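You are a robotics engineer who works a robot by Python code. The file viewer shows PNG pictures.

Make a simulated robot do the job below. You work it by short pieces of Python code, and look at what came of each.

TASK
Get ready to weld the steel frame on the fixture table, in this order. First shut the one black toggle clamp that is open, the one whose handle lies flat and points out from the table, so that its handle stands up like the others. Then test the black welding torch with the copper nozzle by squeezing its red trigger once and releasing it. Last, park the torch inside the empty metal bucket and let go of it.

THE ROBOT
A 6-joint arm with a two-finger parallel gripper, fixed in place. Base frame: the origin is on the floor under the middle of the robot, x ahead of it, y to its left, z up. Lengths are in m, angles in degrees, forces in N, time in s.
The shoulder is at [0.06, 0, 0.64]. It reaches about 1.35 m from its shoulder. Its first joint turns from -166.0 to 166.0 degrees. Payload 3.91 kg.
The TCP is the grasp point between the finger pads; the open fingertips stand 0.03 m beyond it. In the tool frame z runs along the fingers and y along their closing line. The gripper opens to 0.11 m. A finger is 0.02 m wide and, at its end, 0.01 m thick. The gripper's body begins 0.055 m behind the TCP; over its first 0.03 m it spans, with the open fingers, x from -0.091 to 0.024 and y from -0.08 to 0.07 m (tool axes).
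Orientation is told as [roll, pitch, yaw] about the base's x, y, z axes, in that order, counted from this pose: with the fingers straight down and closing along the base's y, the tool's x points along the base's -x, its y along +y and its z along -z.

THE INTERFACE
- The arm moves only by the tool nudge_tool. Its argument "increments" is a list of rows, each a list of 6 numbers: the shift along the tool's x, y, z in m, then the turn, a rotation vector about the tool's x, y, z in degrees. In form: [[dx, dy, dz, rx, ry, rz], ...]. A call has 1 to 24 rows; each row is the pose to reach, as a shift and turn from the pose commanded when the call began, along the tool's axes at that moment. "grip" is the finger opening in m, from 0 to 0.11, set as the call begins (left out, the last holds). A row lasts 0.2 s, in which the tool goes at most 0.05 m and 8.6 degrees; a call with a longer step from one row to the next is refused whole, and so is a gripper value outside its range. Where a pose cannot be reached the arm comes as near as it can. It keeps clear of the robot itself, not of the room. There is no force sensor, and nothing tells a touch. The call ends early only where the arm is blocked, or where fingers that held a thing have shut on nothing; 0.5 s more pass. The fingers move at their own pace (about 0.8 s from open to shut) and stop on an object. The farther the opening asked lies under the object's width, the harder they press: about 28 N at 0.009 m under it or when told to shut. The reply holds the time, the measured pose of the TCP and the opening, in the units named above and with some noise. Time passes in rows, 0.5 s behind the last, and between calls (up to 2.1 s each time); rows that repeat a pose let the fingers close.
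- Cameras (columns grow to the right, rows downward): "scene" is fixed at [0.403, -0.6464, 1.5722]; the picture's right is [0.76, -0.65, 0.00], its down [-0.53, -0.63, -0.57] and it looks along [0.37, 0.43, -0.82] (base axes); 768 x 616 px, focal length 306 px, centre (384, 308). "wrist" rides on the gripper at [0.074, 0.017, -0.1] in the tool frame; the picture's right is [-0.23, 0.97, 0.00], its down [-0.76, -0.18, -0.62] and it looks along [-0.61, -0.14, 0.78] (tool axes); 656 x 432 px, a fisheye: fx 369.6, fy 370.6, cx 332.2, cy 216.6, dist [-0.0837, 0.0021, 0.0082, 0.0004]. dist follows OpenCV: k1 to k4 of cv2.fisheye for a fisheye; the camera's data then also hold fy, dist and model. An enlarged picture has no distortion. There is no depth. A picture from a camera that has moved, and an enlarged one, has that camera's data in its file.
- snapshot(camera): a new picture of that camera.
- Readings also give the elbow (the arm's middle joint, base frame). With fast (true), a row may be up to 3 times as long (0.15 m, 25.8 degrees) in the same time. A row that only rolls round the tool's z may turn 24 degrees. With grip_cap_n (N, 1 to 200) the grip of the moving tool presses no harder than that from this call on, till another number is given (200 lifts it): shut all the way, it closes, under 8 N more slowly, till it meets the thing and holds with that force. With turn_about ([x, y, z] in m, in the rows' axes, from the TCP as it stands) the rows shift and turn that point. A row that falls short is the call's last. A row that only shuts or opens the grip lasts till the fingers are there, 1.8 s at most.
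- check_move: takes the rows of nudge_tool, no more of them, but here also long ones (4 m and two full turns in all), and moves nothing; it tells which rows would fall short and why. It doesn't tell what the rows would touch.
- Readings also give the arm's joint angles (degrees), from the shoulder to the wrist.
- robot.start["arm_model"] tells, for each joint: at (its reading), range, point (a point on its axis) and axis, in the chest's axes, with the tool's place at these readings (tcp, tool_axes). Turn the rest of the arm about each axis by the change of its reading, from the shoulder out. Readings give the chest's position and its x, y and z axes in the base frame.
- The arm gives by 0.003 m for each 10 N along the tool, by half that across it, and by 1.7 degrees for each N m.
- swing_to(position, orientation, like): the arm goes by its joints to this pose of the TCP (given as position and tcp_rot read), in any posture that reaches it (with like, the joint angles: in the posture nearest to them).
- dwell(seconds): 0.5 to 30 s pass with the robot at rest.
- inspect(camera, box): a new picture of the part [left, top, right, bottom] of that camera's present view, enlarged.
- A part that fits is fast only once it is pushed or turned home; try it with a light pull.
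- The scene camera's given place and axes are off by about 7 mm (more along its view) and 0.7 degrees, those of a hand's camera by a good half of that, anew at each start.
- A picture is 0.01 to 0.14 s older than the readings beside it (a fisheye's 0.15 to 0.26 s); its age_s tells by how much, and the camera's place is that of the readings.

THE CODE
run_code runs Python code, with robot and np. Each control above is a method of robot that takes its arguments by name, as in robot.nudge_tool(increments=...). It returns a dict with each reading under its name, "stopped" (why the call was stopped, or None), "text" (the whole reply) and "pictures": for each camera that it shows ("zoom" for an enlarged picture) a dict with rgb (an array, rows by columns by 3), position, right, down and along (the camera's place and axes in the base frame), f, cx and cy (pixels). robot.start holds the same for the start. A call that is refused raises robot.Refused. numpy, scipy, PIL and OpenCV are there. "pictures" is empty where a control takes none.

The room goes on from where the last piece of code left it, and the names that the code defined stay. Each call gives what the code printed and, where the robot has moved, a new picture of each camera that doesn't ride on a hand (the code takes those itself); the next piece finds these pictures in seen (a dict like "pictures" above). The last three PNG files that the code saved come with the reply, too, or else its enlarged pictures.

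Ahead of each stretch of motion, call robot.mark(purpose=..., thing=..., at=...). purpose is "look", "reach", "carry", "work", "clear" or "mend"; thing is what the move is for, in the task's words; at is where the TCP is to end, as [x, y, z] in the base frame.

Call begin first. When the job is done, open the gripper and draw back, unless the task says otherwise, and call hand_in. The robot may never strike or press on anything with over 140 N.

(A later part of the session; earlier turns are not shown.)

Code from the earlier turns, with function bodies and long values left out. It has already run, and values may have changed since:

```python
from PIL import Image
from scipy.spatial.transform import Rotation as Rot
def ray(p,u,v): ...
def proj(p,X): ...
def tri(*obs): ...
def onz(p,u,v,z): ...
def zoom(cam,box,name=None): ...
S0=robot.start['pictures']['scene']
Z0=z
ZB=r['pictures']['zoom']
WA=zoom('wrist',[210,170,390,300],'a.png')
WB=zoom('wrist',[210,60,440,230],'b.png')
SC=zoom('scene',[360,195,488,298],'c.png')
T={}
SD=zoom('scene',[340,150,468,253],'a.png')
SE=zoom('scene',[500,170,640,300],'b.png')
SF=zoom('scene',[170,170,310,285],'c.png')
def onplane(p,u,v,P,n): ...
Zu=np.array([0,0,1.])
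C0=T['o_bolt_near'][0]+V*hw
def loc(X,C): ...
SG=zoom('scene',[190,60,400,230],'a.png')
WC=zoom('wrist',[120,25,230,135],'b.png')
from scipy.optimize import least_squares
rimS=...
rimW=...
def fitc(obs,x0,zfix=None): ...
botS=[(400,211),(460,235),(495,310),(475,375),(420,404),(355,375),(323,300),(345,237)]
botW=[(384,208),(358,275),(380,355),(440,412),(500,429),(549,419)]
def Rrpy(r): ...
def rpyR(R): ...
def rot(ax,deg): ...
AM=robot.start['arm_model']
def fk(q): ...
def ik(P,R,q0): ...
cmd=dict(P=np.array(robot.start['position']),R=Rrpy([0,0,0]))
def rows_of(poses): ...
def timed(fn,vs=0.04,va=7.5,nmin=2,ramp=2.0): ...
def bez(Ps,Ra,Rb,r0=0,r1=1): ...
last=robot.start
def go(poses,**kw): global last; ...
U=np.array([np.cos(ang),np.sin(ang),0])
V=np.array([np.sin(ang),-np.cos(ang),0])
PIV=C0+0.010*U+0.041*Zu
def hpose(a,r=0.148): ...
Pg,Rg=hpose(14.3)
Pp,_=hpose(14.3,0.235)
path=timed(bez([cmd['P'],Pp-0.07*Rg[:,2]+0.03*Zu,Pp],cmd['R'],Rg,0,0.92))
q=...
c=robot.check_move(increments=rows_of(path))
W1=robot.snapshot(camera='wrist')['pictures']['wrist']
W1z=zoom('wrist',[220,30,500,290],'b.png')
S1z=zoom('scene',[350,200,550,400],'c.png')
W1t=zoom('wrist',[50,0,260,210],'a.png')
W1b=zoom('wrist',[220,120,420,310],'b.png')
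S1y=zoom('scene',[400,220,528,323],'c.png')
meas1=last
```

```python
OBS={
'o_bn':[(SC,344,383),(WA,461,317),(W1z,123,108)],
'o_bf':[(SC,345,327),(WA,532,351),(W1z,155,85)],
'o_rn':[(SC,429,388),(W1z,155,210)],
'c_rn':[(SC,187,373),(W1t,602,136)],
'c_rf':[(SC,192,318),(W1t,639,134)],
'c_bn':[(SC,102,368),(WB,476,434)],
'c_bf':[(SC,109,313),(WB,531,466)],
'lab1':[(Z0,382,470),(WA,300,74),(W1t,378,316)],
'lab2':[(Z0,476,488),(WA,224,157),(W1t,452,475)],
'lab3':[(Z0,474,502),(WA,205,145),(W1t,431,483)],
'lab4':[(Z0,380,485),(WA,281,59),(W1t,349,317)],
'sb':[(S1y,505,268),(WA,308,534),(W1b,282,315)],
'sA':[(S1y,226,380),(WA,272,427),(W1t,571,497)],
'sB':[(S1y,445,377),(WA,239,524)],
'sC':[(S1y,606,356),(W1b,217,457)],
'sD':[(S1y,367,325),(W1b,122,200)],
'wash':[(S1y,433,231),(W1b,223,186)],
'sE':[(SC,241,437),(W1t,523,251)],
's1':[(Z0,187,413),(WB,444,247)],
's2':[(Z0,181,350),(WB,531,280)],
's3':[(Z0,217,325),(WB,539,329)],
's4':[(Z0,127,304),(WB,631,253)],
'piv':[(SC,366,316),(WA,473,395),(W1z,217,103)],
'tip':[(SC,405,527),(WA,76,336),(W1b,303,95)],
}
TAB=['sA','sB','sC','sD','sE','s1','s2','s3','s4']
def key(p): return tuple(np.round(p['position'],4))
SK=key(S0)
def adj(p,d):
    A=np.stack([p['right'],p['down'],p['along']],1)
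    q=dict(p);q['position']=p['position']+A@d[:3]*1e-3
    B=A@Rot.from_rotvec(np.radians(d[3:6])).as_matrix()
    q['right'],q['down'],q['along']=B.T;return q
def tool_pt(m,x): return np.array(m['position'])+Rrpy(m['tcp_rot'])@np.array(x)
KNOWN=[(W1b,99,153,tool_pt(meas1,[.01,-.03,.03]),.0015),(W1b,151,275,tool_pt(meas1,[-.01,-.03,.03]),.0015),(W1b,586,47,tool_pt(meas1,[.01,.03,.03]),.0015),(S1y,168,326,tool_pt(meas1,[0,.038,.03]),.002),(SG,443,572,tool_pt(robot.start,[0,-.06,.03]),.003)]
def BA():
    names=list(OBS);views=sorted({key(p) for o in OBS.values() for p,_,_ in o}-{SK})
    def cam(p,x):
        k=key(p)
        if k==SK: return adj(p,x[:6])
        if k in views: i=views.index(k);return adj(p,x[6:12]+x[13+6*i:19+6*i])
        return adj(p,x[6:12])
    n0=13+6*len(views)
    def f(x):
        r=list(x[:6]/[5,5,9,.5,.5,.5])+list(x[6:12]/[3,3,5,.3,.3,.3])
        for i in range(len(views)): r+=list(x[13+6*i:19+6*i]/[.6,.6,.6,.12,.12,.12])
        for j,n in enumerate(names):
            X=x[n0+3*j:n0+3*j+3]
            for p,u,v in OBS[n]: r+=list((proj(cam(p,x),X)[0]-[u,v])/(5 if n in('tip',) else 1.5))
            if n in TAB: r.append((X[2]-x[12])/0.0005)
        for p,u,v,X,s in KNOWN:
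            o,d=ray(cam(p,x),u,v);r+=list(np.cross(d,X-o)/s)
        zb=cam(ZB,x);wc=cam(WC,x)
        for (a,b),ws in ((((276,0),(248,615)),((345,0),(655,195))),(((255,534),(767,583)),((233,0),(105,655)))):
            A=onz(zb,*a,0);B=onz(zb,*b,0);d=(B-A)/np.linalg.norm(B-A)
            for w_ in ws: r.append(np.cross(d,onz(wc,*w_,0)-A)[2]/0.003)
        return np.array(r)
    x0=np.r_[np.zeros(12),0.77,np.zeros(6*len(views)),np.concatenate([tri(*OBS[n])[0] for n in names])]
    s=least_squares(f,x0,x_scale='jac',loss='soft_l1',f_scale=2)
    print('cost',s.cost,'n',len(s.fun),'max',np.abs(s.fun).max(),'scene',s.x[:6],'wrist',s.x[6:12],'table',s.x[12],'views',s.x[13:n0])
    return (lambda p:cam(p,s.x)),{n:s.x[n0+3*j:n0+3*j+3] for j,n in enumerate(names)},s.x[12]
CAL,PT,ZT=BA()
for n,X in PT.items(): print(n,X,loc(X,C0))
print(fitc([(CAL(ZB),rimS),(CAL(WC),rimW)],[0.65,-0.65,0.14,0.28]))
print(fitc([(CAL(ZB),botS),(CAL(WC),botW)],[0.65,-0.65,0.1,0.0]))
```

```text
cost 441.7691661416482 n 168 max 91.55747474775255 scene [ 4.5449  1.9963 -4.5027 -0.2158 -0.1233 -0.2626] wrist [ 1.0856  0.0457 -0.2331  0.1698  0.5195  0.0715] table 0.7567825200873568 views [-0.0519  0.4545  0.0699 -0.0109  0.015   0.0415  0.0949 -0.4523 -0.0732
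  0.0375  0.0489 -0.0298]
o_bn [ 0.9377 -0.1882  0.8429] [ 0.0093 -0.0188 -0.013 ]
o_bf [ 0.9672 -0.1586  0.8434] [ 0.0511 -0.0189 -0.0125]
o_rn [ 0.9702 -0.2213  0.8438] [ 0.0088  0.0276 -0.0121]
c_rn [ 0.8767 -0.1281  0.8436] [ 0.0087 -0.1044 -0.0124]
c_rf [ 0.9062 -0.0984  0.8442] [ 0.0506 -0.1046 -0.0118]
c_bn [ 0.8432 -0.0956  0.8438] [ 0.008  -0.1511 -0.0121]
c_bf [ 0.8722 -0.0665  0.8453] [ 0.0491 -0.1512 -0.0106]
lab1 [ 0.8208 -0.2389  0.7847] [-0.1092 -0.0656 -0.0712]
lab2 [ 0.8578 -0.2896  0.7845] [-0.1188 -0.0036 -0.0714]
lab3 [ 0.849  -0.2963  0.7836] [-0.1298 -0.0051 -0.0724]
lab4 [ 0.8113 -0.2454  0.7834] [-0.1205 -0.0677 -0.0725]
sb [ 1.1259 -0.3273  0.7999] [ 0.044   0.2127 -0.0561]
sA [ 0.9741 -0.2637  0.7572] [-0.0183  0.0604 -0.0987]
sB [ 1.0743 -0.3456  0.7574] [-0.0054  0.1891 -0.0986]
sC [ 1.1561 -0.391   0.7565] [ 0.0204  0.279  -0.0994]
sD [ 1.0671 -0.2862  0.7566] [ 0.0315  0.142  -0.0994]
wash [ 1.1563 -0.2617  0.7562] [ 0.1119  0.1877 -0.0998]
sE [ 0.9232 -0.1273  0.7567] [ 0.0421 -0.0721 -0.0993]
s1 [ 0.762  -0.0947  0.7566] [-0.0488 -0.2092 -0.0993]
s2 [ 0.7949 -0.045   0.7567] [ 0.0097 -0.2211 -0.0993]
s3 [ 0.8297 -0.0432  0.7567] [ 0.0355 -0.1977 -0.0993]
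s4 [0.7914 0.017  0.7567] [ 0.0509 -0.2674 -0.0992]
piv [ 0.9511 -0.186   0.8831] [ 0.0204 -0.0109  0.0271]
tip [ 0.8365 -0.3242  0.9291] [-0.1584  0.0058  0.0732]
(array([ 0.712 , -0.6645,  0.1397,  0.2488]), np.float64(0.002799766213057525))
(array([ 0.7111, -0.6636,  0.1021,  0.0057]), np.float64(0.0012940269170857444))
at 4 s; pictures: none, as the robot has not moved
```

```python
def resid():
    for n,o in OBS.items(): print(n,[np.round(proj(CAL(p),PT[n])[0]-[u,v],1).tolist() for p,u,v in o])
    for p,u,v,X,s in KNOWN: print(proj(CAL(p),X)[0]-[u,v])
resid()
for q in (W1t,W1b,W1z,S1y): print(q['f'],q['cx'],q['cy'],q['position'],q['along'])
```

```text
o_bn [[-0.8, -0.1], [-0.4, 2.2], [-1.4, -0.1]]
o_bf [[-0.2, 0.7], [-0.1, 2.2], [-1.0, -0.7]]
o_rn [[-0.5, -0.3], [-0.1, 0.5]]
c_rn [[-0.3, 0.0], [0.1, 0.2]]
c_rf [[-0.2, 0.0], [0.1, 0.1]]
c_bn [[-0.3, 0.4], [0.1, 0.5]]
c_bf [[-0.2, 0.3], [0.1, 0.4]]
lab1 [[2.2, -0.2], [-0.1, -0.0], [-0.4, -0.8]]
lab2 [[0.8, 0.0], [-0.2, 0.9], [-0.8, -0.8]]
lab3 [[0.1, 0.2], [-0.0, -0.1], [0.1, -0.1]]
lab4 [[0.1, -0.6], [-0.1, -0.9], [0.2, 0.2]]
sb [[-0.1, -0.8], [-1.9, 2.4], [-2.1, -1.0]]
sA [[1.4, 1.6], [70.1, -137.3], [1.4, 2.9]]
sB [[7.1, 1.8], [20.2, -90.0]]
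sC [[-1.5, -0.3], [1.4, 1.1]]
sD [[-1.5, 0.8], [1.7, 0.5]]
wash [[0.2, 0.3], [0.1, -0.3]]
sE [[0.8, 1.3], [1.3, -1.4]]
s1 [[-1.0, -1.5], [-1.2, 0.3]]
s2 [[-0.6, -1.4], [-1.0, -0.1]]
s3 [[-0.8, -0.6], [-0.6, 0.4]]
s4 [[-0.2, -0.8], [-0.5, -0.1]]
piv [[-0.8, -0.2], [-0.3, 0.9], [-0.7, 0.2]]
tip [[0.6, -4.3], [-1.0, -2.3], [-0.4, 0.5]]
[15.2641 -6.7485]
[14.3946 -6.0326]
[-11.8362   0.3855]
[2.4614 1.8534]
[ 1.8209 -5.8844]
565.0 767.9 626.9 [ 0.6726 -0.3773  0.9958] [ 0.9397  0.0802 -0.3325]
1138.2 370.6 333.4 [ 0.6726 -0.3773  0.9958] [ 0.9397  0.0802 -0.3325]
706.0 252.5 473.3 [ 0.6726 -0.3773  0.9958] [ 0.9397  0.0802 -0.3325]
1829.6 -94.4 526.3 [ 0.403  -0.6464  1.5722] [ 0.3702  0.4346 -0.821 ]
at 4 s; pictures: none, as the robot has not moved
```

```python
OBS['sA']=[(S1y,226,380),(W1t,571,497),(W1z,5,312)]
OBS['sB']=[(S1y,445,377),(WA,272,427)]
OBS['sC']=[(S1y,606,356),(W1b,217,457),(WA,239,524)]
KNOWN[:3]=[(W1b,99,153,tool_pt(meas1,[.01,-.0315,.03]),.001),(W1b,151,275,tool_pt(meas1,[-.01,-.0315,.03]),.001),(W1b,586,47,tool_pt(meas1,[.01,.0315,.03]),.001)]
CAL,PT,ZT=BA();resid()
for n,X in PT.items(): print(n,X,loc(X,C0))
print(fitc([(CAL(ZB),rimS),(CAL(WC),rimW)],[0.65,-0.65,0.14,0.28]))
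print(fitc([(CAL(ZB),botS),(CAL(WC),botW)],[0.65,-0.65,0.1,0.0]))
for a,b in ((onz(CAL(Z0),0,527,ZT),onz(CAL(Z0),767,577,ZT)),(PT['c_bn'],PT['o_rn'])): print(a,b,np.degrees(np.arctan2(*(b-a)[1::-1])))
```

```text
cost 7.3733177832162085 n 170 max 1.0768447489498005 scene [-0.0342 -2.6252  1.1718 -0.4831  0.1899 -0.2169] wrist [ 1.9208 -0.9664  0.452   0.0154  0.2716  0.1589] table 0.752471183050927 views [-0.0161  0.1337 -0.14   -0.0186  0.0229  0.0684  0.0895 -0.1728  0.1467
  0.0211  0.0169 -0.0418]
o_bn [[-0.8, -0.2], [-0.2, 1.2], [-0.8, 0.1]]
o_bf [[-0.0, 0.4], [-0.0, 0.9], [-0.5, -0.4]]
o_rn [[-0.5, -0.3], [-0.1, 0.5]]
c_rn [[-0.4, 0.0], [0.1, 0.2]]
c_rf [[-0.3, 0.0], [0.1, 0.2]]
c_bn [[-0.2, 0.2], [0.1, 0.3]]
c_bf [[0.0, -0.0], [-0.0, -0.0]]
lab1 [[1.6, -0.3], [-0.1, 0.0], [-0.4, -0.6]]
lab2 [[0.2, 0.2], [-0.1, 0.5], [-0.3, -0.3]]
lab3 [[-0.5, 0.4], [0.2, -0.4], [0.6, 0.3]]
lab4 [[-0.5, -0.7], [-0.1, -0.7], [0.2, 0.5]]
sb [[0.2, -0.1], [-0.1, -0.2], [0.0, -0.1]]
sA [[-0.2, 0.2], [-0.5, 0.5], [0.8, -0.4]]
sB [[-0.0, 0.0], [0.0, 0.0]]
sC [[-0.1, 0.4], [0.1, -0.0], [0.2, 0.3]]
sD [[-0.2, 0.2], [0.3, 0.0]]
wash [[0.2, 0.3], [0.1, -0.3]]
sE [[0.2, -0.2], [-0.3, -0.1]]
s1 [[-0.1, 0.1], [0.1, 0.1]]
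s2 [[0.3, -0.3], [-0.1, -0.4]]
s3 [[0.2, 0.3], [0.3, -0.1]]
s4 [[0.3, -0.2], [-0.0, -0.3]]
piv [[-0.2, -0.3], [-0.1, -0.2], [-0.0, 0.3]]
tip [[1.0, -2.7], [-0.3, -3.0], [0.1, 0.4]]
[ 1.9088 -2.8443]
[ 2.843  -2.2408]
[ 0.5729 -2.3175]
[4.9815 2.755 ]
[ 0.725  -6.2753]
o_bn [ 0.9368 -0.1898  0.8435] [ 0.0075 -0.0184 -0.0125]
o_bf [ 0.9663 -0.1604  0.8437] [ 0.0492 -0.0183 -0.0122]
o_rn [ 0.9695 -0.2222  0.8436] [ 0.0077  0.0277 -0.0124]
c_rn [ 0.8758 -0.1304  0.8446] [ 0.0064 -0.1034 -0.0113]
c_rf [ 0.9051 -0.1011  0.845 ] [ 0.0479 -0.1035 -0.011 ]
c_bn [ 0.8436 -0.0971  0.8433] [ 0.0072 -0.1498 -0.0126]
c_bf [ 0.8728 -0.0681  0.8445] [ 0.0484 -0.1497 -0.0115]
lab1 [ 0.8199 -0.2399  0.7865] [-0.1106 -0.0655 -0.0695]
lab2 [ 0.8564 -0.2904  0.7864] [-0.1204 -0.004  -0.0696]
lab3 [ 0.8476 -0.2971  0.7855] [-0.1314 -0.0055 -0.0704]
lab4 [ 0.8105 -0.2464  0.7852] [-0.1218 -0.0676 -0.0707]
sb [ 1.1242 -0.3286  0.8   ] [ 0.0419  0.2123 -0.056 ]
sA [ 0.977  -0.2611  0.7524] [-0.0144  0.0606 -0.1035]
sB [ 1.0753 -0.341   0.7525] [-0.0014  0.1866 -0.1035]
sC [ 1.1589 -0.3913  0.7525] [ 0.0221  0.2812 -0.1035]
sD [ 1.0704 -0.2857  0.7524] [ 0.0342  0.144  -0.1035]
wash [ 1.1567 -0.2624  0.7542] [ 0.1118  0.1885 -0.1018]
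sE [ 0.9262 -0.1255  0.7525] [ 0.0455 -0.0713 -0.1035]
s1 [ 0.7643 -0.0952  0.7525] [-0.0476 -0.2072 -0.1035]
s2 [ 0.7974 -0.0455  0.7525] [ 0.011  -0.2189 -0.1035]
s3 [ 0.8324 -0.0439  0.7525] [ 0.0369 -0.1953 -0.1035]
s4 [0.7941 0.0165 0.7525] [ 0.0525 -0.2651 -0.1035]
piv [ 0.9502 -0.1875  0.8833] [ 0.0187 -0.0105  0.0274]
tip [ 0.8352 -0.3246  0.9298] [-0.1596  0.0051  0.0739]
(array([ 0.7114, -0.6654,  0.1393,  0.2526]), np.float64(0.00306083963599893))
(array([ 0.7111, -0.6661,  0.1018,  0.0086]), np.float64(0.0012822609426337839))
[ 0.6084 -0.0914  0.7525] [ 0.9726 -0.4508  0.7525] -44.62444340202881
[ 0.8436 -0.0971  0.8433] [ 0.9695 -0.2222  0.8436] -44.833054486499314
at 4 s; pictures: none, as the robot has not moved
```

```python
PIV=C0+0.0187*U+0.0049*V+0.0274*Zu
RH=0.152
Pg,Rg=hpose(14.6,RH)
robot.mark(purpose='reach',thing='handle of the open black toggle clamp',at=list(map(float,Pg)))
go(timed(bez([cmd['P'],hpose(14.6,0.2)[0],Pg],cmd['R'],Rg),vs=0.03))
go([(Pg,Rg)],grip=0.0)
W2=robot.snapshot(camera='wrist')['pictures']['wrist'];Image.fromarray(W2['rgb']).save('a.png')
S2z=zoom('scene',[350,200,510,370],'c.png')
```

```text
rows 6 stopped None t 5.7 pos [0.8568, -0.3042, 0.9211] err [-0.0003 -0.0019 -0.0006] rot [75.5, 0.0, -45.2] rerr [ 0.0706 -0.0708 -0.2   ] w 0.06 q [34.2, 22.9, 0.0, 92.3, 81.3, 74.2, -22.8]
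rows 1 stopped None t 6.4 pos [0.8566, -0.3037, 0.9209] err [-0.0005 -0.0014 -0.0008] rot [75.0, -0.1, -45.1] rerr [-0.3534  0.2124 -0.1003] w 0.022 q [34.1, 22.8, 0.0, 92.3, 80.7, 74.0, -22.6]
at 6 s; pictures: scene, a.png, c.png
```

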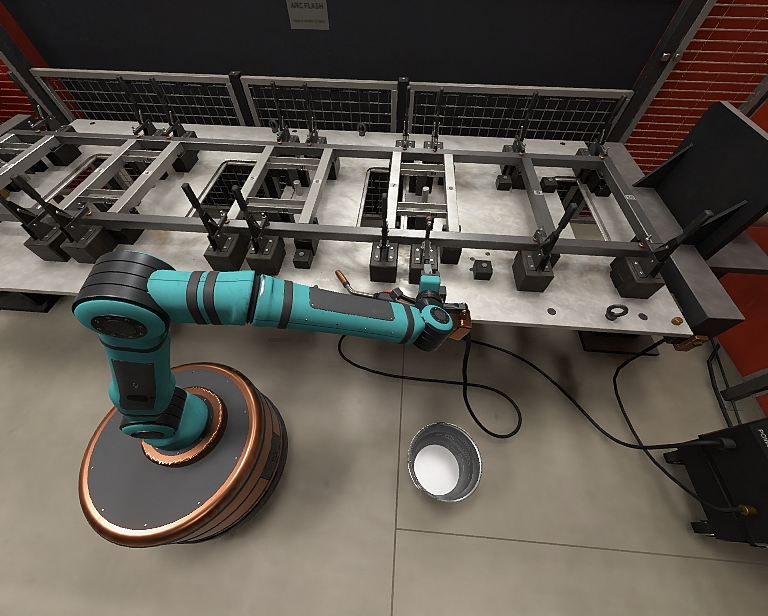

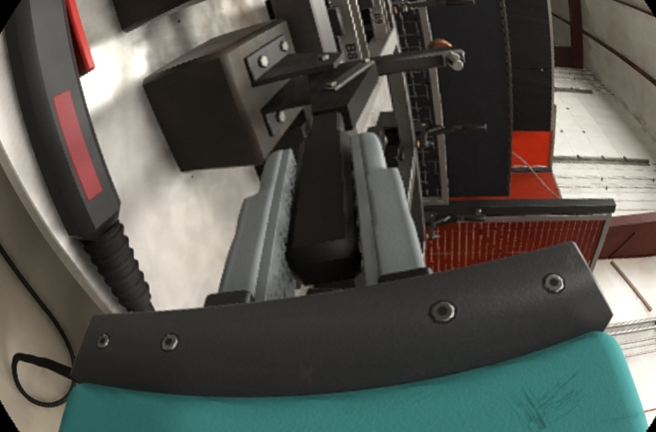

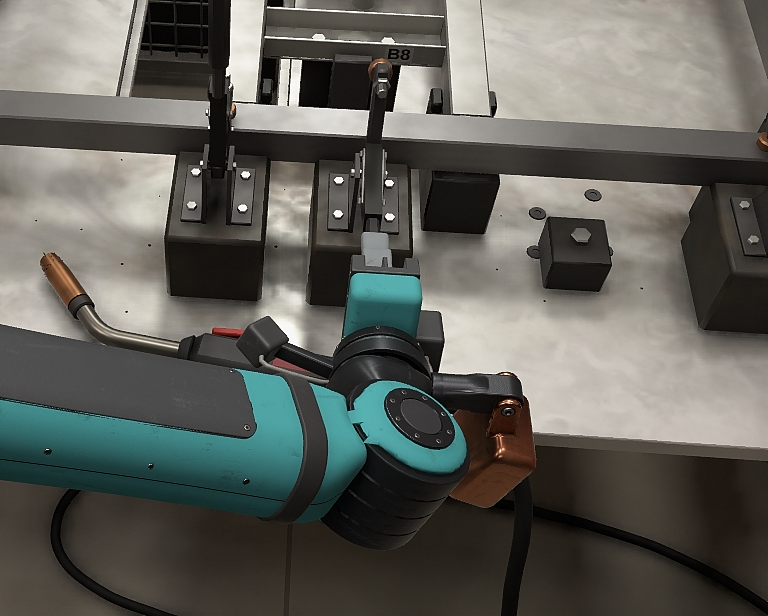

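```python
for P,bolt,sg,pts in ((SF,(305,414),-1,dict(piv=(271,353),tip=(88,78),gs=(153,200))),(SE,(204,455),1,dict(piv=(238,402),tip=(402,165),gs=(343,270)))):
    Pc=CAL(P);C=onz(Pc,*bolt,0.8435)+sg*0.023*V
    o={n:loc(onplane(Pc,u,v,C-sg*{'piv':0.015}.get(n,0)*V,V),C) for n,(u,v) in pts.items()}
    d=o['tip']-o['piv'];print(o,np.degrees(np.arctan2(d[2],-d[0])))
d=loc(onplane(CAL(SD),268,266,C0-0.1266*V,V),PIV);print(d)
o,dd=ray(CAL(SD),268,266)
for z in (1.063,1.067,1.07): print(loc(onz(CAL(SD),268,266,z),PIV))
robot.mark(purpose='work',thing='shut the open black toggle clamp',at=list(map(float,hpose(91,RH)[0])))
go(timed(lambda s:hpose(14.6+(91-14.6)*s,RH),va=6,ramp=3))
W3=robot.snapshot(camera='wrist')['pictures']['wrist'];Image.fromarray(W3['rgb']).save('a.png')
S3z=zoom('scene',[350,170,490,300],'c.png')
print(loc(np.array(last['position']),PIV))
```

```text
{'piv': array([0.0107, 0.015 , 0.0396]), 'tip': array([0.0134, 0.    , 0.2224]), 'gs': array([ 0.0083, -0.    ,  0.1512])} 90.85920090701198
{'piv': array([ 0.0108, -0.015 ,  0.0401]), 'tip': array([ 0.0165, -0.    ,  0.2212]), 'gs': array([ 0.0116, -0.    ,  0.1511])} 91.80294199089735
[-0.0013 -0.1315  0.1869]
[ 0.009  -0.1323  0.1796]
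[ 0.0034 -0.1318  0.1836]
[-0.0009 -0.1315  0.1866]
rows 16 stopped None t 10.2 pos [0.9631, -0.1952, 1.0394] err [0.0001 0.0013 0.0041] rot [-0.5, -0.3, -45.0] rerr [ 0.1414 -0.5657  0.0013] w 0.0219 q [12.1, 36.9, 0.0, 40.6, -0.5, 102.0, 32.7]
[ 0.0036 -0.0008  0.156 ]
at 10 s; pictures: scene, a.png, c.png
```

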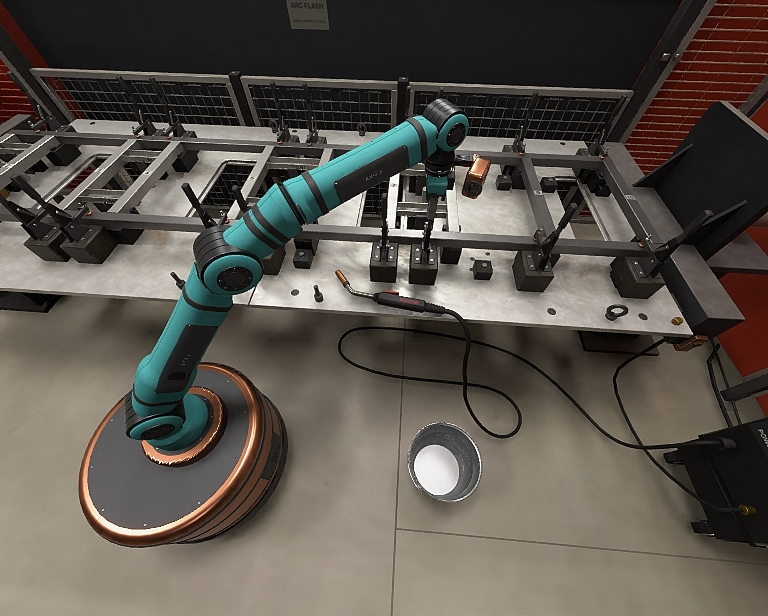

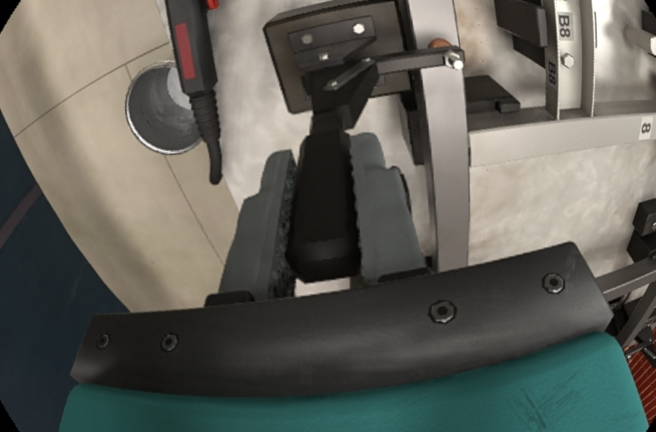

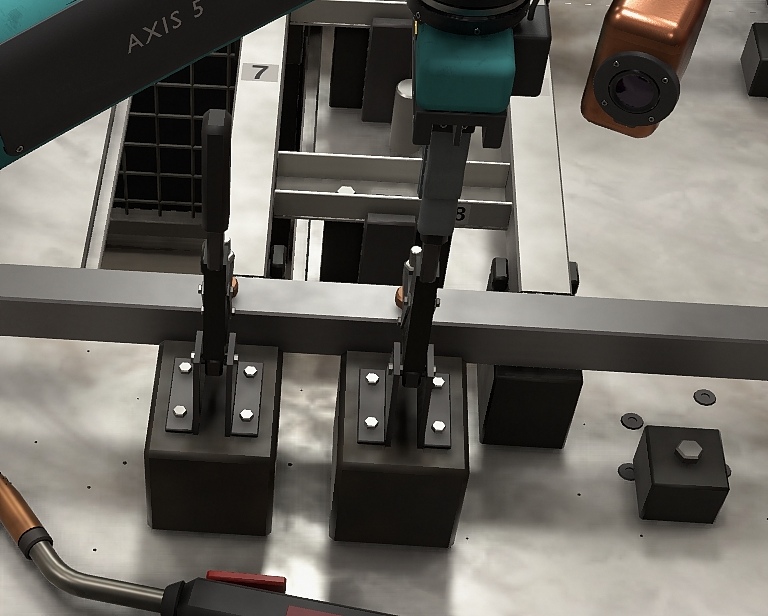

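```python
meas3=last
W3z=zoom('wrist',[250,0,490,170],'a.png')
S3h=zoom('scene',[395,120,523,223],'b.png')
S3t=zoom('scene',[328,240,456,343],'c.png')
```

```text
at 10 s; pictures: a.png, b.png, c.png
```

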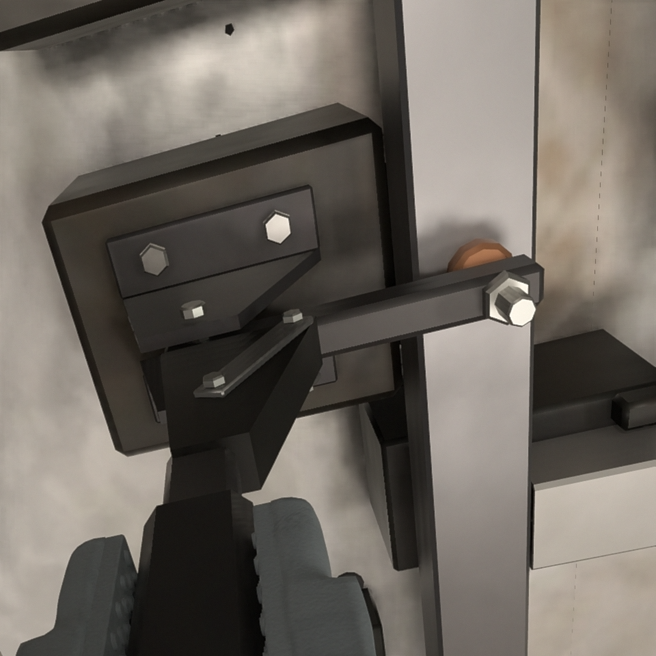

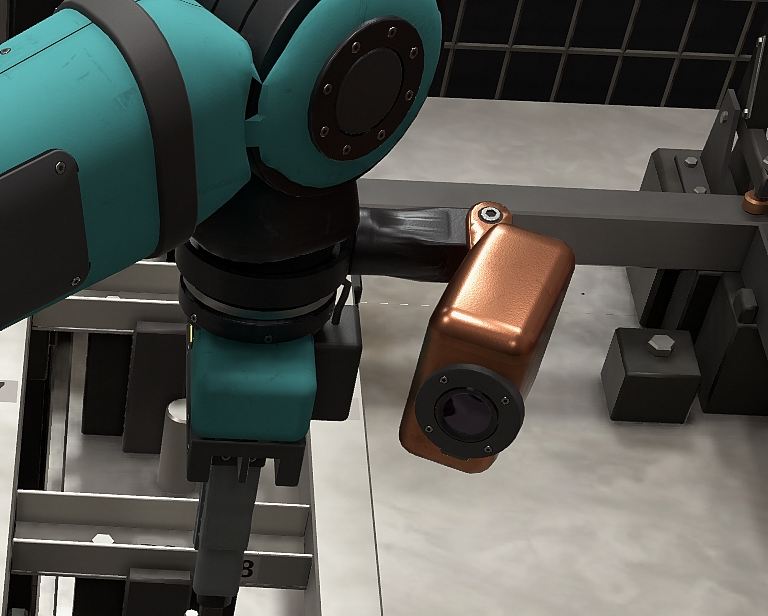

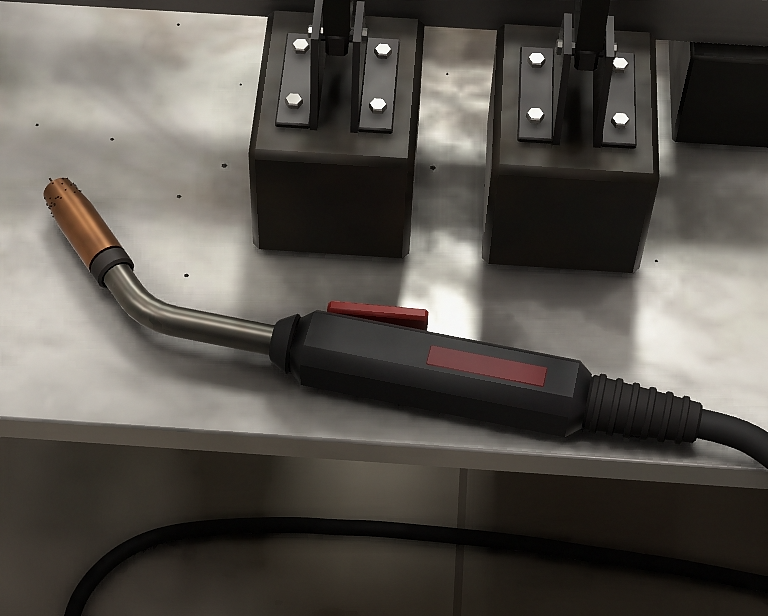

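```python
OBS['o_bn'].append((W3z,153,261));OBS['o_bf'].append((W3z,278,229));OBS['sE'].append((W3z,229,29));OBS['piv'].append((W3z,193,305))
CAL,PT,ZT=BA()
for n in ('o_bn','piv','lab1','lab2','lab3','lab4'): print(n,PT[n],loc(PT[n],C0))
def ct(*o): return tri(*[(CAL(p),u,v) for p,u,v in o])
w3=CAL(W3z)
print('link pin',loc(onplane(w3,213,378,PIV-0.013*V,V),PT['piv']),'pin2',loc(onplane(w3,292,314,PIV-0.013*V,V),PT['piv']))
for P,bolt,sg,pts in ((SF,(305,414),-1,dict(piv=(271,353),l1=(222,274),l2=(269,301))),(SE,(204,455),1,dict(piv=(238,402),l1=(282,333),l2=(247,353)))):
    Pc=CAL(P);C=onz(Pc,*bolt,0.8435)+sg*0.023*V
    o={n:loc(onplane(Pc,u,v,C-sg*{'piv':0.015}.get(n,0.013)*V,V),C) for n,(u,v) in pts.items()};print(o['l1']-o['piv'],o['l2']-o['piv'])
LC=np.mean([PT['lab%d'%i] for i in (1,2,3,4)],0)
A=(PT['lab1']+PT['lab4']-PT['lab2']-PT['lab3']);A[2]=0;A/=np.linalg.norm(A)   # toward the nozzle
B=np.cross(A,Zu)  # toward the trigger
print('A',A,np.degrees(np.arctan2(A[1],A[0])),'B',B,'LC',LC)
def tl(X): d=X-LC;return np.array([d@A,d@B,X[2]-ZT])
for n,o in dict(nozzle=[(S3t,57,186),(WB,592,183)],collar=[(S3t,111,265),(WB,471,191)],neck0=[(S3t,272,341),(WB,321,289)],bend=[(S3t,152,312),(WB,403,202)],
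   trigB=[(S3t,427,311),(WA,364,85),(W1t,408,293)],trigF=[(S3t,329,303),(WB,330,341),(W1t,324,131)],
   bodyRearTopIn=[(S3t,578,361),(WA,213,184),(W1t,476,506)],bodyRearTopOut=[(S3t,573,396),(WA,180,160),(W1t,443,521)],
   bodyFrontTopIn=[(S3t,319,311),(W1t,289,94)],bodyFrontTopOut=[(S3t,305,345),(W1t,218,75)],
   reliefEnd=[(S3t,700,421),(WA,132,235)]).items():
    X,e=ct(*o);print(n,tl(X),np.round(e,4))
for n,(u,v) in dict(b1=(254,248),b2=(406,257),b3=(484,262),b4=(638,271),e1=(0,418),e2=(767,469)).items(): print(n,tl(onz(CAL(S3t),u,v,ZT)))
print('clamp handles',tl(PIV),tl(PIV-0.1315*V))
def intool(p,m):
    R=Rrpy(m['tcp_rot']);q=dict(p);q['position']=R.T@(p['position']-np.array(m['position']))
    for k in ('right','down','along'): q[k]=R.T@p[k]
    return q
g0=intool(CAL(SG),robot.start);g3=intool(CAL(S3h),meas3);g1=intool(CAL(S1z),meas1)
for n,o in dict(screw=[(g0,457,113),(g3,490,213),(g1,440,429)],lens=[(g0,560,261),(g3,466,414)],s1=[(g0,532,235),(g3,444,380)],s2=[(g0,582,283),(g3,488,450)],botL=[(g0,508,314),(g3,403,444)],botR=[(g0,580,311),(g3,485,470)]).items(): print(n,tri(*o))
```

```text
cost 9.202810865207077 n 184 max 1.0624025558846977 scene [-0.2432 -2.5864  0.9811 -0.4924  0.229  -0.27  ] wrist [ 1.8312 -1.0645  0.8354  0.0228  0.2625  0.0759] table 0.7518216719485774 views [ 0.0894  0.1703 -0.1555 -0.0407  0.0387  0.07    0.138  -0.1282  0.268
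  0.0016  0.0241 -0.039  -0.1575 -0.0833 -0.0957  0.0429 -0.0238 -0.0167]
o_bn [ 0.937  -0.1901  0.8433] [ 0.0075 -0.0179 -0.0126]
piv [ 0.9513 -0.1868  0.8823] [ 0.0199 -0.0102  0.0264]
lab1 [ 0.8203 -0.2401  0.7861] [-0.1104 -0.0651 -0.0699]
lab2 [ 0.8569 -0.2906  0.786 ] [-0.1202 -0.0035 -0.07  ]
lab3 [ 0.8481 -0.2973  0.7852] [-0.1311 -0.005  -0.0708]
lab4 [ 0.8109 -0.2466  0.7849] [-0.1216 -0.0672 -0.0711]
link pin [0.0059 0.0021 0.0626] pin2 [0.0276 0.0021 0.0256]
[ 0.0001 -0.002   0.0596] [ 0.024  -0.002   0.0193]
[0.0008 0.002  0.06  ] [0.0242 0.002  0.0207]
A [-0.5898  0.8076  0.    ] 126.13970053257385 B [ 0.8076  0.5898 -0.    ] LC [ 0.8341 -0.2686  0.7855]
nozzle [0.2666 0.0776 0.018 ] [0. 0.]
collar [0.2185 0.0284 0.0189] [0.0002 0.0002]
neck0 [0.1174 0.0008 0.0176] [0.0009 0.0009]
bend [0.1877 0.0043 0.0158] [0.0004 0.0004]
trigB [0.0397 0.0364 0.0225] [0.0003 0.0005 0.0004]
trigF [0.0936 0.0286 0.0225] [0.0008 0.0025 0.0019]
bodyRearTopIn [-0.0468  0.0103  0.0364] [0.0017 0.0005 0.0013]
bodyRearTopOut [-0.0471 -0.0095  0.0341] [0.0008 0.0006 0.0003]
bodyFrontTopIn [0.0948 0.0093 0.0382] [0.0014 0.0014]
bodyFrontTopOut [ 0.0962 -0.0128  0.0371] [0.0004 0.0004]
reliefEnd [-0.1153  0.0018  0.0182] [0.0007 0.0007]
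b1 [0.1484 0.0743 0.    ]
b2 [0.0617 0.0888 0.    ]
b3 [0.0174 0.0959 0.    ]
b4 [-0.0696  0.1105  0.    ]
e1 [ 0.2511 -0.0727  0.    ]
e2 [-0.1556 -0.0067  0.    ]
clamp handles [-0.0181  0.144   0.1315] [0.1118 0.1238 0.1315]
screw (array([-0.0847, -0.0011, -0.1457]), [0.0007947764980074291, 0.0008406650261099513, 0.00038494864097095706])
lens (array([-0.075 , -0.0893, -0.1158]), [0.0006284382314733995, 0.0006284382314733797])
s1 (array([-0.0641, -0.0865, -0.1283]), [0.0012936500451283424, 0.001293650045128326])
s2 (array([-0.0869, -0.0884, -0.1013]), [0.0014170364411419335, 0.0014170364411419615])
botL (array([-0.059 , -0.0658, -0.087 ]), [0.0016440637573299753, 0.0016440637573299983])
botR (array([-0.091 , -0.0778, -0.0839]), [0.0003269351171918601, 0.000326935117191902])
at 10 s; pictures: none, as the robot has not moved
```

```python
wb=CAL(WB)
for n,(u,v) in dict(of=(278,291),om=(230,350),orr=(148,448),inf=(325,330),inr=(193,478)).items(): print(n,tl(onz(wb,u,v,ZT+0.027)),tl(onz(wb,u,v,ZT+0.009)))
def boxpts(x,y,z,h=0.006):
    g=[np.linspace(a,b,max(2,int(abs(b-a)/h)+1)) for a,b in (x,y,z)]
    G=np.stack(np.meshgrid(*g,indexing='ij'),-1);m=np.ones(G.shape[:3],bool);m[1:-1,1:-1,1:-1]=False
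    return G[m]
def hand(w):
    h={}
    h['fing']=np.vstack([boxpts((-.01,.01),(s*w/2,s*(w/2+.011)),(.01,.03),.004) for s in (1,-1)]+[boxpts((-.011,.011),(s*w/2,s*(w/2+.017)),(-.055,.01),.004) for s in (1,-1)])
    h['body']=boxpts((-.03,.024),(-.07,.07),(-.11,-.055))
    h['motor']=boxpts((-.05,-.03),(-.04,.04),(-.11,-.055))
    h['cam']=boxpts((.065,.11),(-.005,.045),(-.14,-.09))
    h['copper']=np.vstack([boxpts((-.095,-.055),(-.095,-.02),(-.15,-.078)),boxpts((-.13,-.08),(-.08,.01),(-.16,-.085))])
    s=np.random.RandomState(0).randn(800,3);h['wrist']=s/np.linalg.norm(s,axis=1)[:,None]*0.082+[0,0,-.208]
    return h
def dbox(X,lo,hi):
    q=np.maximum(np.array(lo)-X,X-np.array(hi));return np.linalg.norm(np.maximum(q,0),axis=1)+np.minimum(q.max(1),0)
def dscene(X):
    d=X-PIV;L=np.stack([d@U,d@V,X[:,2]],1);o={}
    for n,v in (('o',0),('c',-.1315)):
        o['blk'+n]=dbox(L,(-.043,v-.046,ZT),(.06,v+.046,0.838)).min()
        o['hnd'+n]=dbox(L,(-.014,v-.016,.83),(.014,v+.016,1.071)).min()
    o['table']=dbox(L,(-.175,-2,.72),(1,1,ZT)).min()
    return o
def clear(poses,w):
    H=hand(w)
    for P,R in poses:
        best=min((d,k,n) for k,X in H.items() for n,d in dscene(P+X@R.T).items())
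        print(tl(P),round(best[0],4),best[1:])
TH=22
Rt0=np.stack([A,B,-Zu],1);print(rpyR(Rt0),np.linalg.det(Rt0))
Rt=Rt0@rot([0,1,0],TH);print(Rt[:,2]@A,rpyR(Rt))
def tpose(a,b,tipclear=0.003):
    # finger's middle line crosses the torch's axis height at a
    zt=tipclear+0.03*np.cos(np.radians(TH))+0.01*np.sin(np.radians(TH))
    P=LC+A*(a-(zt-0.018)*np.tan(np.radians(TH)))+B*b;P[2]=ZT+zt
    return P
Ptr=tpose(0.054,0.003)
Pc1=PIV-0.012*U-0.01*V;Pc1[2]=1.115
p1=timed(bez([cmd['P'],cmd['P']+0.05*Zu,Pc1],cmd['R'],Rrpy([0,0,-45.5])),vs=0.03,ramp=3)
Ppre=Ptr-0.075*Rt[:,2]-0.004*B
p2=timed(bez([Pc1,Pc1-0.11*U-0.04*V+0.02*Zu,Ppre-0.16*Rt[:,2]-0.01*B,Ppre],p1[-1][1],Rt,0.1,0.9))
clear(p1,0.088);print();clear(p2+[(Ptr-0.03*Rt[:,2],Rt),(Ptr,Rt)],0.088)
H=hand(0.088)
for k,X in H.items(): print(k,{n:round(d,3) for n,d in dscene(Ptr+X@Rt.T).items()})
print(ik(Ptr,Rt,last['joint angles']))
```

```text
of [ 0.1022 -0.0198  0.027 ] [ 0.0952 -0.0157  0.009 ]
om [ 0.0516 -0.0185  0.027 ] [ 0.0429 -0.0143  0.009 ]
orr [-0.0439 -0.0172  0.027 ] [-0.0558 -0.013   0.009 ]
inf [0.101 0.018 0.027] [0.094  0.0234 0.009 ]
inr [-0.0445  0.0201  0.027 ] [-0.0565  0.0256  0.009 ]
[  0.       0.     -53.8603] 1.0000000000000002
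0.37460659341591207 [  0.      22.     -53.8603]
[-0.0177  0.1466  0.2881] 0.0238 ('body', 'hndo')
[-0.0175  0.1461  0.3019] 0.0277 ('fing', 'hndo')
[-0.0162  0.1434  0.3247] 0.0293 ('fing', 'hndo')
[-0.0135  0.1378  0.3467] 0.0243 ('fing', 'hndo')
[-0.0111  0.1327  0.3592] 0.0221 ('fing', 'hndo')
[-0.0101  0.1306  0.3632] 0.0227 ('fing', 'hndo')

[-0.0084  0.1213  0.3645] 0.0177 ('fing', 'hndo')
[-0.0049  0.0929  0.3641] 0.0148 ('fing', 'hndo')
[-0.0046  0.0577  0.3503] 0.0145 ('fing', 'hndo')
[-0.0073  0.0316  0.323 ] 0.035 ('fing', 'hndo')
[-0.0099  0.015   0.2889] 0.0497 ('body', 'hndo')
[-0.0104  0.0051  0.2521] 0.0532 ('body', 'hndo')
[-0.008  -0.0004  0.2145] 0.0584 ('body', 'hndo')
[-0.0023 -0.0027  0.1769] 0.0605 ('body', 'hndo')
[ 0.0067 -0.0027  0.1398] 0.0488 ('fing', 'blko')
[ 0.0158 -0.0015  0.1129] 0.0387 ('fing', 'blko')
[ 0.0192 -0.001   0.1041] 0.0352 ('fing', 'blko')
[0.0361 0.003  0.0624] 0.0262 ('fing', 'blkc')
[0.0473 0.003  0.0346] 0.003 ('fing', 'table')
fing {'blko': np.float64(0.03), 'hndo': np.float64(0.067), 'blkc': np.float64(0.024), 'hndc': np.float64(0.069), 'table': np.float64(0.003)}
body {'blko': np.float64(0.021), 'hndo': np.float64(0.055), 'blkc': np.float64(0.021), 'hndc': np.float64(0.06), 'table': np.float64(0.074)}
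motor {'blko': np.float64(0.054), 'hndo': np.float64(0.085), 'blkc': np.float64(0.076), 'hndc': np.float64(0.118), 'table': np.float64(0.067)}
cam {'blko': np.float64(0.09), 'hndo': np.float64(0.1), 'blkc': np.float64(0.068), 'hndc': np.float64(0.06), 'table': np.float64(0.142)}
copper {'blko': np.float64(0.093), 'hndo': np.float64(0.122), 'blkc': np.float64(0.14), 'hndc': np.float64(0.181), 'table': np.float64(0.065)}
wrist {'blko': np.float64(0.09), 'hndo': np.float64(0.045), 'blkc': np.float64(0.107), 'hndc': np.float64(0.085), 'table': np.float64(0.145)}
(array([20.1373, 28.2155,  0.    , 83.9494, 12.0374, 86.4922, 31.0212]), np.float64(4.6738472636587147e-07))
at 10 s; pictures: none, as the robot has not moved
```

```python
Pc1[2]=1.119
p1=timed(bez([cmd['P'],cmd['P']+0.055*Zu,Pc1],cmd['R'],Rrpy([0,0,-45.5])),vs=0.028,ramp=3.5)
p2=timed(bez([Pc1,Pc1-0.11*U-0.04*V+0.025*Zu,Ppre-0.16*Rt[:,2]-0.01*B,Ppre+0.004*B],p1[-1][1],Rt,0.1,0.9))
robot.mark(purpose='clear',thing='handle of the shut toggle clamp',at=list(map(float,Pc1)))
go(p1,grip=0.088)
if not last['stopped']:
    robot.mark(purpose='reach',thing='red trigger of the welding torch',at=list(map(float,Ptr)))
    go(p2)
meas4=last
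W4=robot.snapshot(camera='wrist')['pictures']['wrist'];Image.fromarray(W4['rgb']).save('a.png')
W4z=zoom('wrist',[190,20,450,280],'b.png')
S4z=zoom('scene',[330,170,510,340],'c.png')
```

```text
rows 7 stopped None t 12.3 pos [0.9467, -0.201, 1.1219] err [ 0.0012 -0.0012  0.0029] rot [-0.1, 0.2, -45.6] rerr [ 0.0727  0.2114 -0.0998] w 0.0883 q [12.8, 41.5, 0.0, 22.9, 0.0, 115.4, 32.8]
rows 11 stopped None t 14.8 pos [0.8254, -0.2543, 0.859] err [ 0.0002 -0.003   0.0031] rot [0.1, 22.1, -53.7] rerr [ 0.1354 -0.0157  0.1228] w 0.0883 q [21.3, 28.4, 0.0, 75.4, 11.8, 94.7, 31.4]
at 15 s; pictures: scene, a.png, b.png, c.png
```

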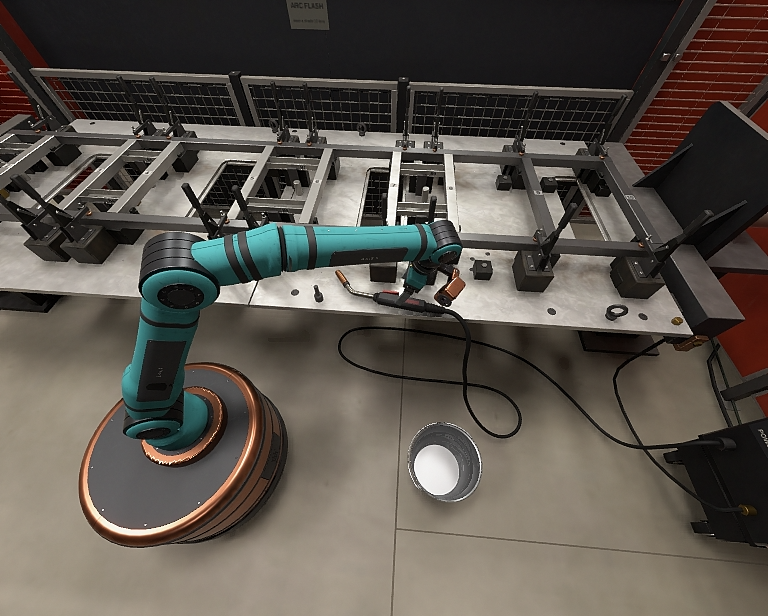

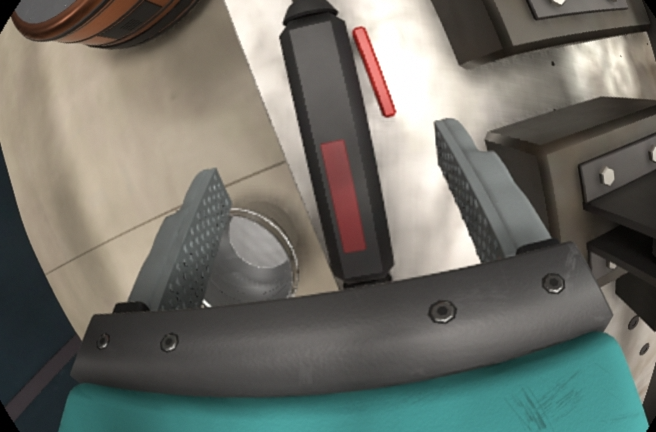

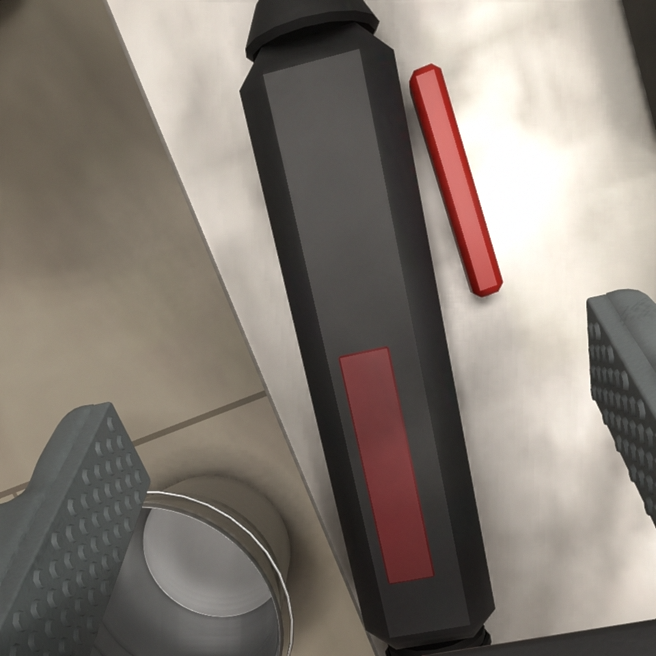

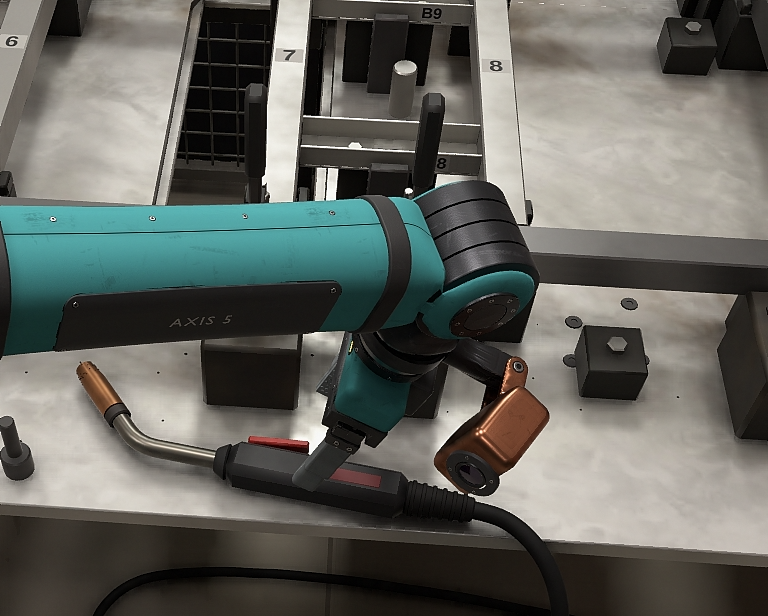

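```python
for u,v in ((255,88),(434,97)): print('handle top',loc(onz(CAL(S4z),u,v,1.068),PIV))
for n,uv in dict(lab1=(388,347),lab2=(433,576),lab3=(388,583),lab4=(339,356)).items():
    print(proj(CAL(W4z),PT[n])-uv);OBS[n].append((W4z,*uv))
OBS['sE'].append((W4,552.5,63));OBS['o_bn'].append((W4,607,176))
CAL,PT,ZT=BA()
for n in ('lab1','lab2','lab3','lab4'): print(n,tl(PT[n]))
w4=CAL(W4z)
for n,(u,v) in dict(tr_rear_out=(503,287),tr_rear_in=(472,291),tr_front_out=(442,69),tr_front_in=(412,75)).items(): print(n,tl(onz(w4,u,v,ZT+0.023)))
for n,(u,v) in dict(of=(240,90),orr=(364,628),inf=(394,50),inr=(495,607)).items(): print(n,tl(onz(w4,u,v,ZT+0.025)))
print(tl(ct((W4z,497,288),(S3t,427,311),(W1t,408,293))[0]))
print('tcp now',tl(np.array(last['position'])),'cmd',tl(cmd['P']))
```

```text
handle top [ 0.0025 -0.1323  0.1846]
handle top [ 0.0036 -0.0004  0.1846]
[[-7.9438  7.7416]]
[[-6.761   7.9098]]
[[-1.5092  7.1079]]
[[-3.2235  6.253 ]]
cost 12.238186077700849 n 202 max 1.2467040423741007 scene [ 0.4838 -0.9219  1.1031 -0.361   0.1632 -0.1773] wrist [ 1.5586 -0.5022  0.3183  0.0492  0.3018  0.2246] table 0.7519110919623905 views [ 0.2601  0.095  -0.1539 -0.0362  0.0707  0.0783  0.1576 -0.38    0.4495
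  0.0278  0.0209 -0.0323 -0.2644  0.4709 -0.0827 -0.0641 -0.035  -0.0007
 -0.0921 -0.1932 -0.1834  0.0825 -0.0109 -0.0081]
lab1 [0.0316 0.0072 0.0329]
lab2 [-0.0311  0.0068  0.0328]
lab3 [-0.0308 -0.0054  0.0333]
lab4 [ 0.0319 -0.0052  0.0327]
tr_rear_out [0.0395 0.0385 0.023 ]
tr_rear_in [0.0402 0.0306 0.023 ]
tr_front_out [0.0916 0.0324 0.023 ]
tr_front_in [0.092  0.0253 0.023 ]
of [ 0.0979 -0.0157  0.025 ]
orr [-0.0465 -0.0163  0.025 ]
inf [0.0977 0.0221 0.025 ]
inr [-0.0467  0.022   0.025 ]
[0.0398 0.0369 0.0229]
tcp now [0.0167 0.0014 0.1071] cmd [0.0192 0.003  0.104 ]
at 15 s; pictures: none, as the robot has not moved
```

```python
cmd['P']=cmd['P']+np.array([0.0005,-0.0023,0.003])
Ptr=tpose(0.051,0.006,0.004)
robot.mark(purpose='reach',thing='red trigger of the welding torch',at=list(map(float,Ptr)))
go(timed(bez([cmd['P'],Ptr-0.03*Rt[:,2],Ptr],Rt,Rt),vs=0.026))
print(tl(np.array(last['position'])))
W5a=zoom('wrist',[180,0,480,300],'a.png')
if not last['stopped'] and np.linalg.norm(np.array(last['position'])-Ptr)<0.004:
    robot.mark(purpose='work',thing='squeeze the red trigger of the welding torch once and release it',at=list(map(float,Ptr)))
    go([(Ptr,Rt)]*2,grip=0.0)
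    W5b=zoom('wrist',[180,0,480,300],'b.png')
    S5b=zoom('scene',[315,240,475,340])
    go([(Ptr,Rt)],grip=0.08)
    W5c=zoom('wrist',[180,0,480,300],'c.png')
```

```text
rows 5 stopped None t 16.2 pos [0.8114, -0.2278, 0.7869] err [-0.0016  0.0018 -0.0006] rot [0.1, 22.0, -53.7] rerr [ 0.0548 -0.0748  0.1228] w 0.0883 q [20.1, 27.9, 0.0, 84.0, 12.2, 86.6, 30.9]
[0.0463 0.0058 0.035 ]
rows 2 stopped None t 17.2 pos [0.8123, -0.2292, 0.7843] err [-0.0007  0.0004 -0.0032] rot [0.1, 22.1, -53.8] rerr [ 0.1354 -0.0158  0.0228] w 0.0465 q [20.1, 28.0, 0.0, 83.9, 12.2, 86.6, 30.9]
rows 1 stopped None t 18.0 pos [0.8124, -0.2295, 0.7848] err [-0.0006  0.0001 -0.0027] rot [0.0, 22.3, -53.9] rerr [ 0.2423  0.1768 -0.0397] w 0.0793 q [20.1, 28.0, 0.0, 83.8, 12.2, 86.7, 31.0]
at 18 s; pictures: scene, a.png, b.png, c.png
```

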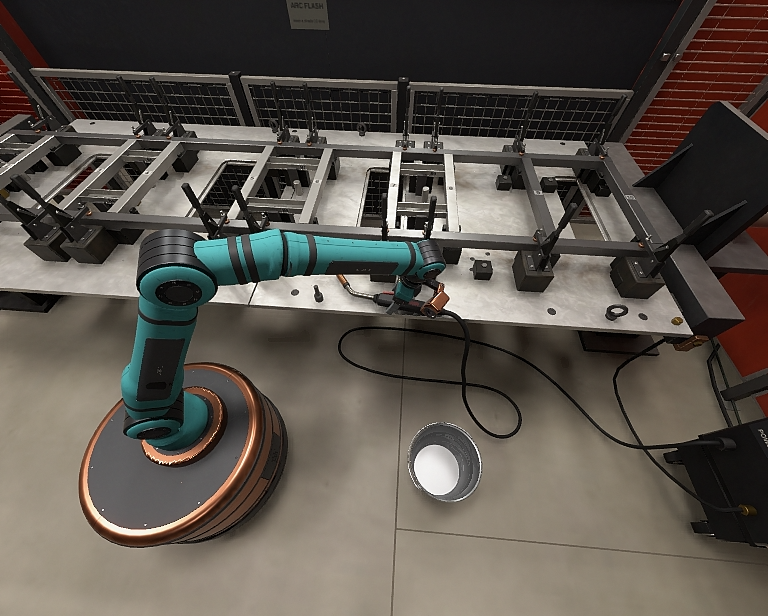

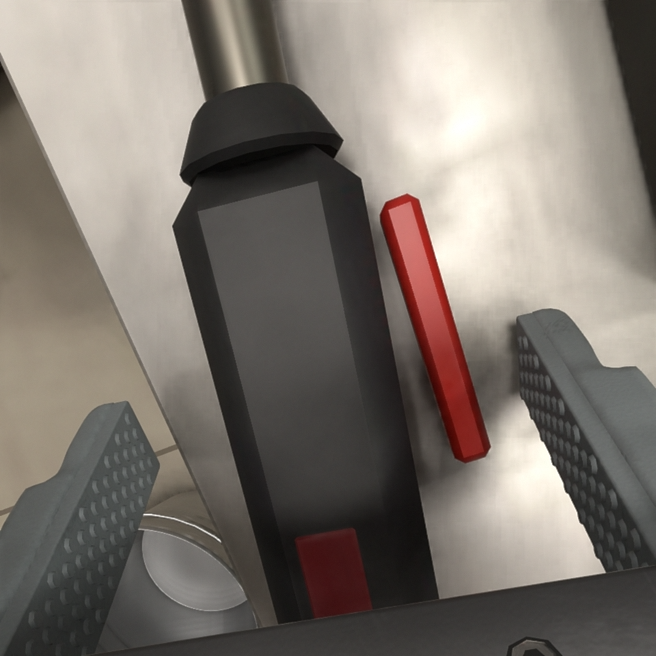

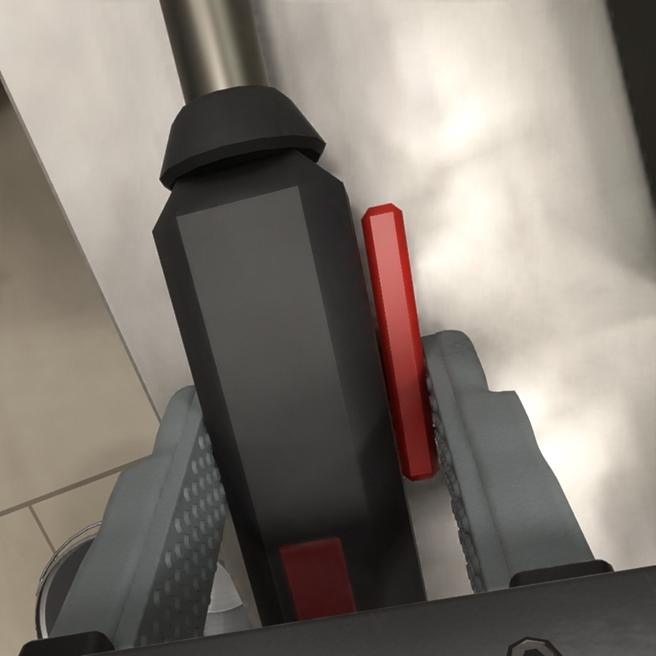

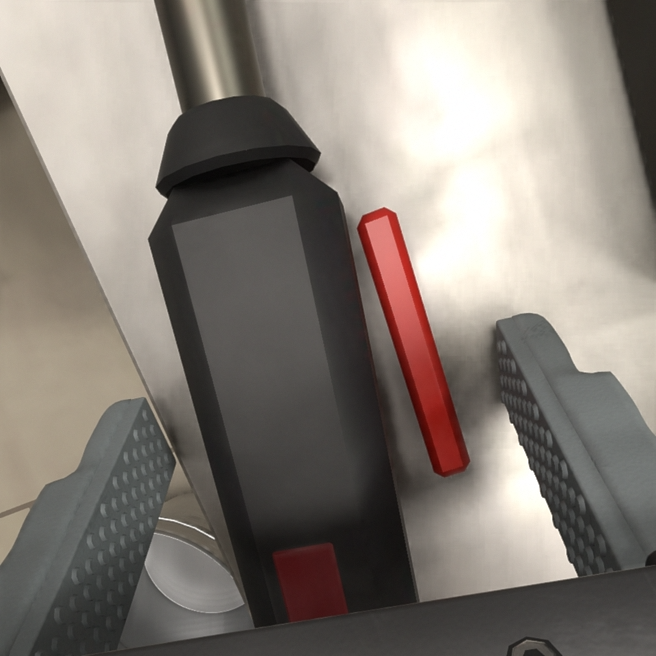

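```python
cmd['P']=cmd['P']+np.array([-0.0006,0.0003,-0.003])
meas5=last
w5=CAL(W5c)
for n,(u,v,h) in dict(l1=(331,542,.033),l4=(273,550,.033),tf1=(293,196,.033),tf2=(172,225,.033),trr=(469,467,.023),of=(148,239,.025),om=(255,626,.025),inf=(340,193,.025),inm=(416,602,.025)).items(): print(n,tl(onz(w5,u,v,ZT+h)))
Image.fromarray(S5b['rgb']).save('a.png')
S5c=zoom('scene',[315,240,475,340],'b.png')
# bucket with all views
rim4=[(150,507),(200,515),(245,545),(272,590),(279,640)]
print(fitc([(CAL(ZB),rimS),(CAL(WC),rimW)],[0.65,-0.65,0.14,0.28]))
print(fitc([(CAL(ZB),botS),(CAL(WC),botW),(CAL(W4z),[(143,540),(160,585),(195,610),(235,616),(270,600)])],[0.65,-0.65,0.1,0.0]))
inS=[(430,139),(495,156),(548,210),(574,290),(558,370),(515,412),(460,424),(365,157),(325,205),(314,270)]
print('inner rim',fitc([(CAL(ZB),inS)],[0.65,-0.65,0.1],0.25))
```

```text
l1 [0.0303 0.0023 0.033 ]
l4 [ 0.0307 -0.0103  0.033 ]
tf1 [0.097  0.0099 0.033 ]
tf2 [ 0.0973 -0.0134  0.033 ]
trr [0.0381 0.0337 0.023 ]
of [ 0.0973 -0.0213  0.025 ]
om [ 0.0097 -0.0214  0.025 ]
inf [0.0969 0.018  0.025 ]
inm [0.0094 0.017  0.025 ]
(array([ 0.7119, -0.6641,  0.1394,  0.251 ]), np.float64(0.003140441691714957))
(array([ 0.713 , -0.6647,  0.1026,  0.0011]), np.float64(0.002858257528885605))
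inner rim (array([ 0.7098, -0.6646,  0.1319]), np.float64(0.0016900068057798812))
at 18 s; pictures: a.png, b.png
```

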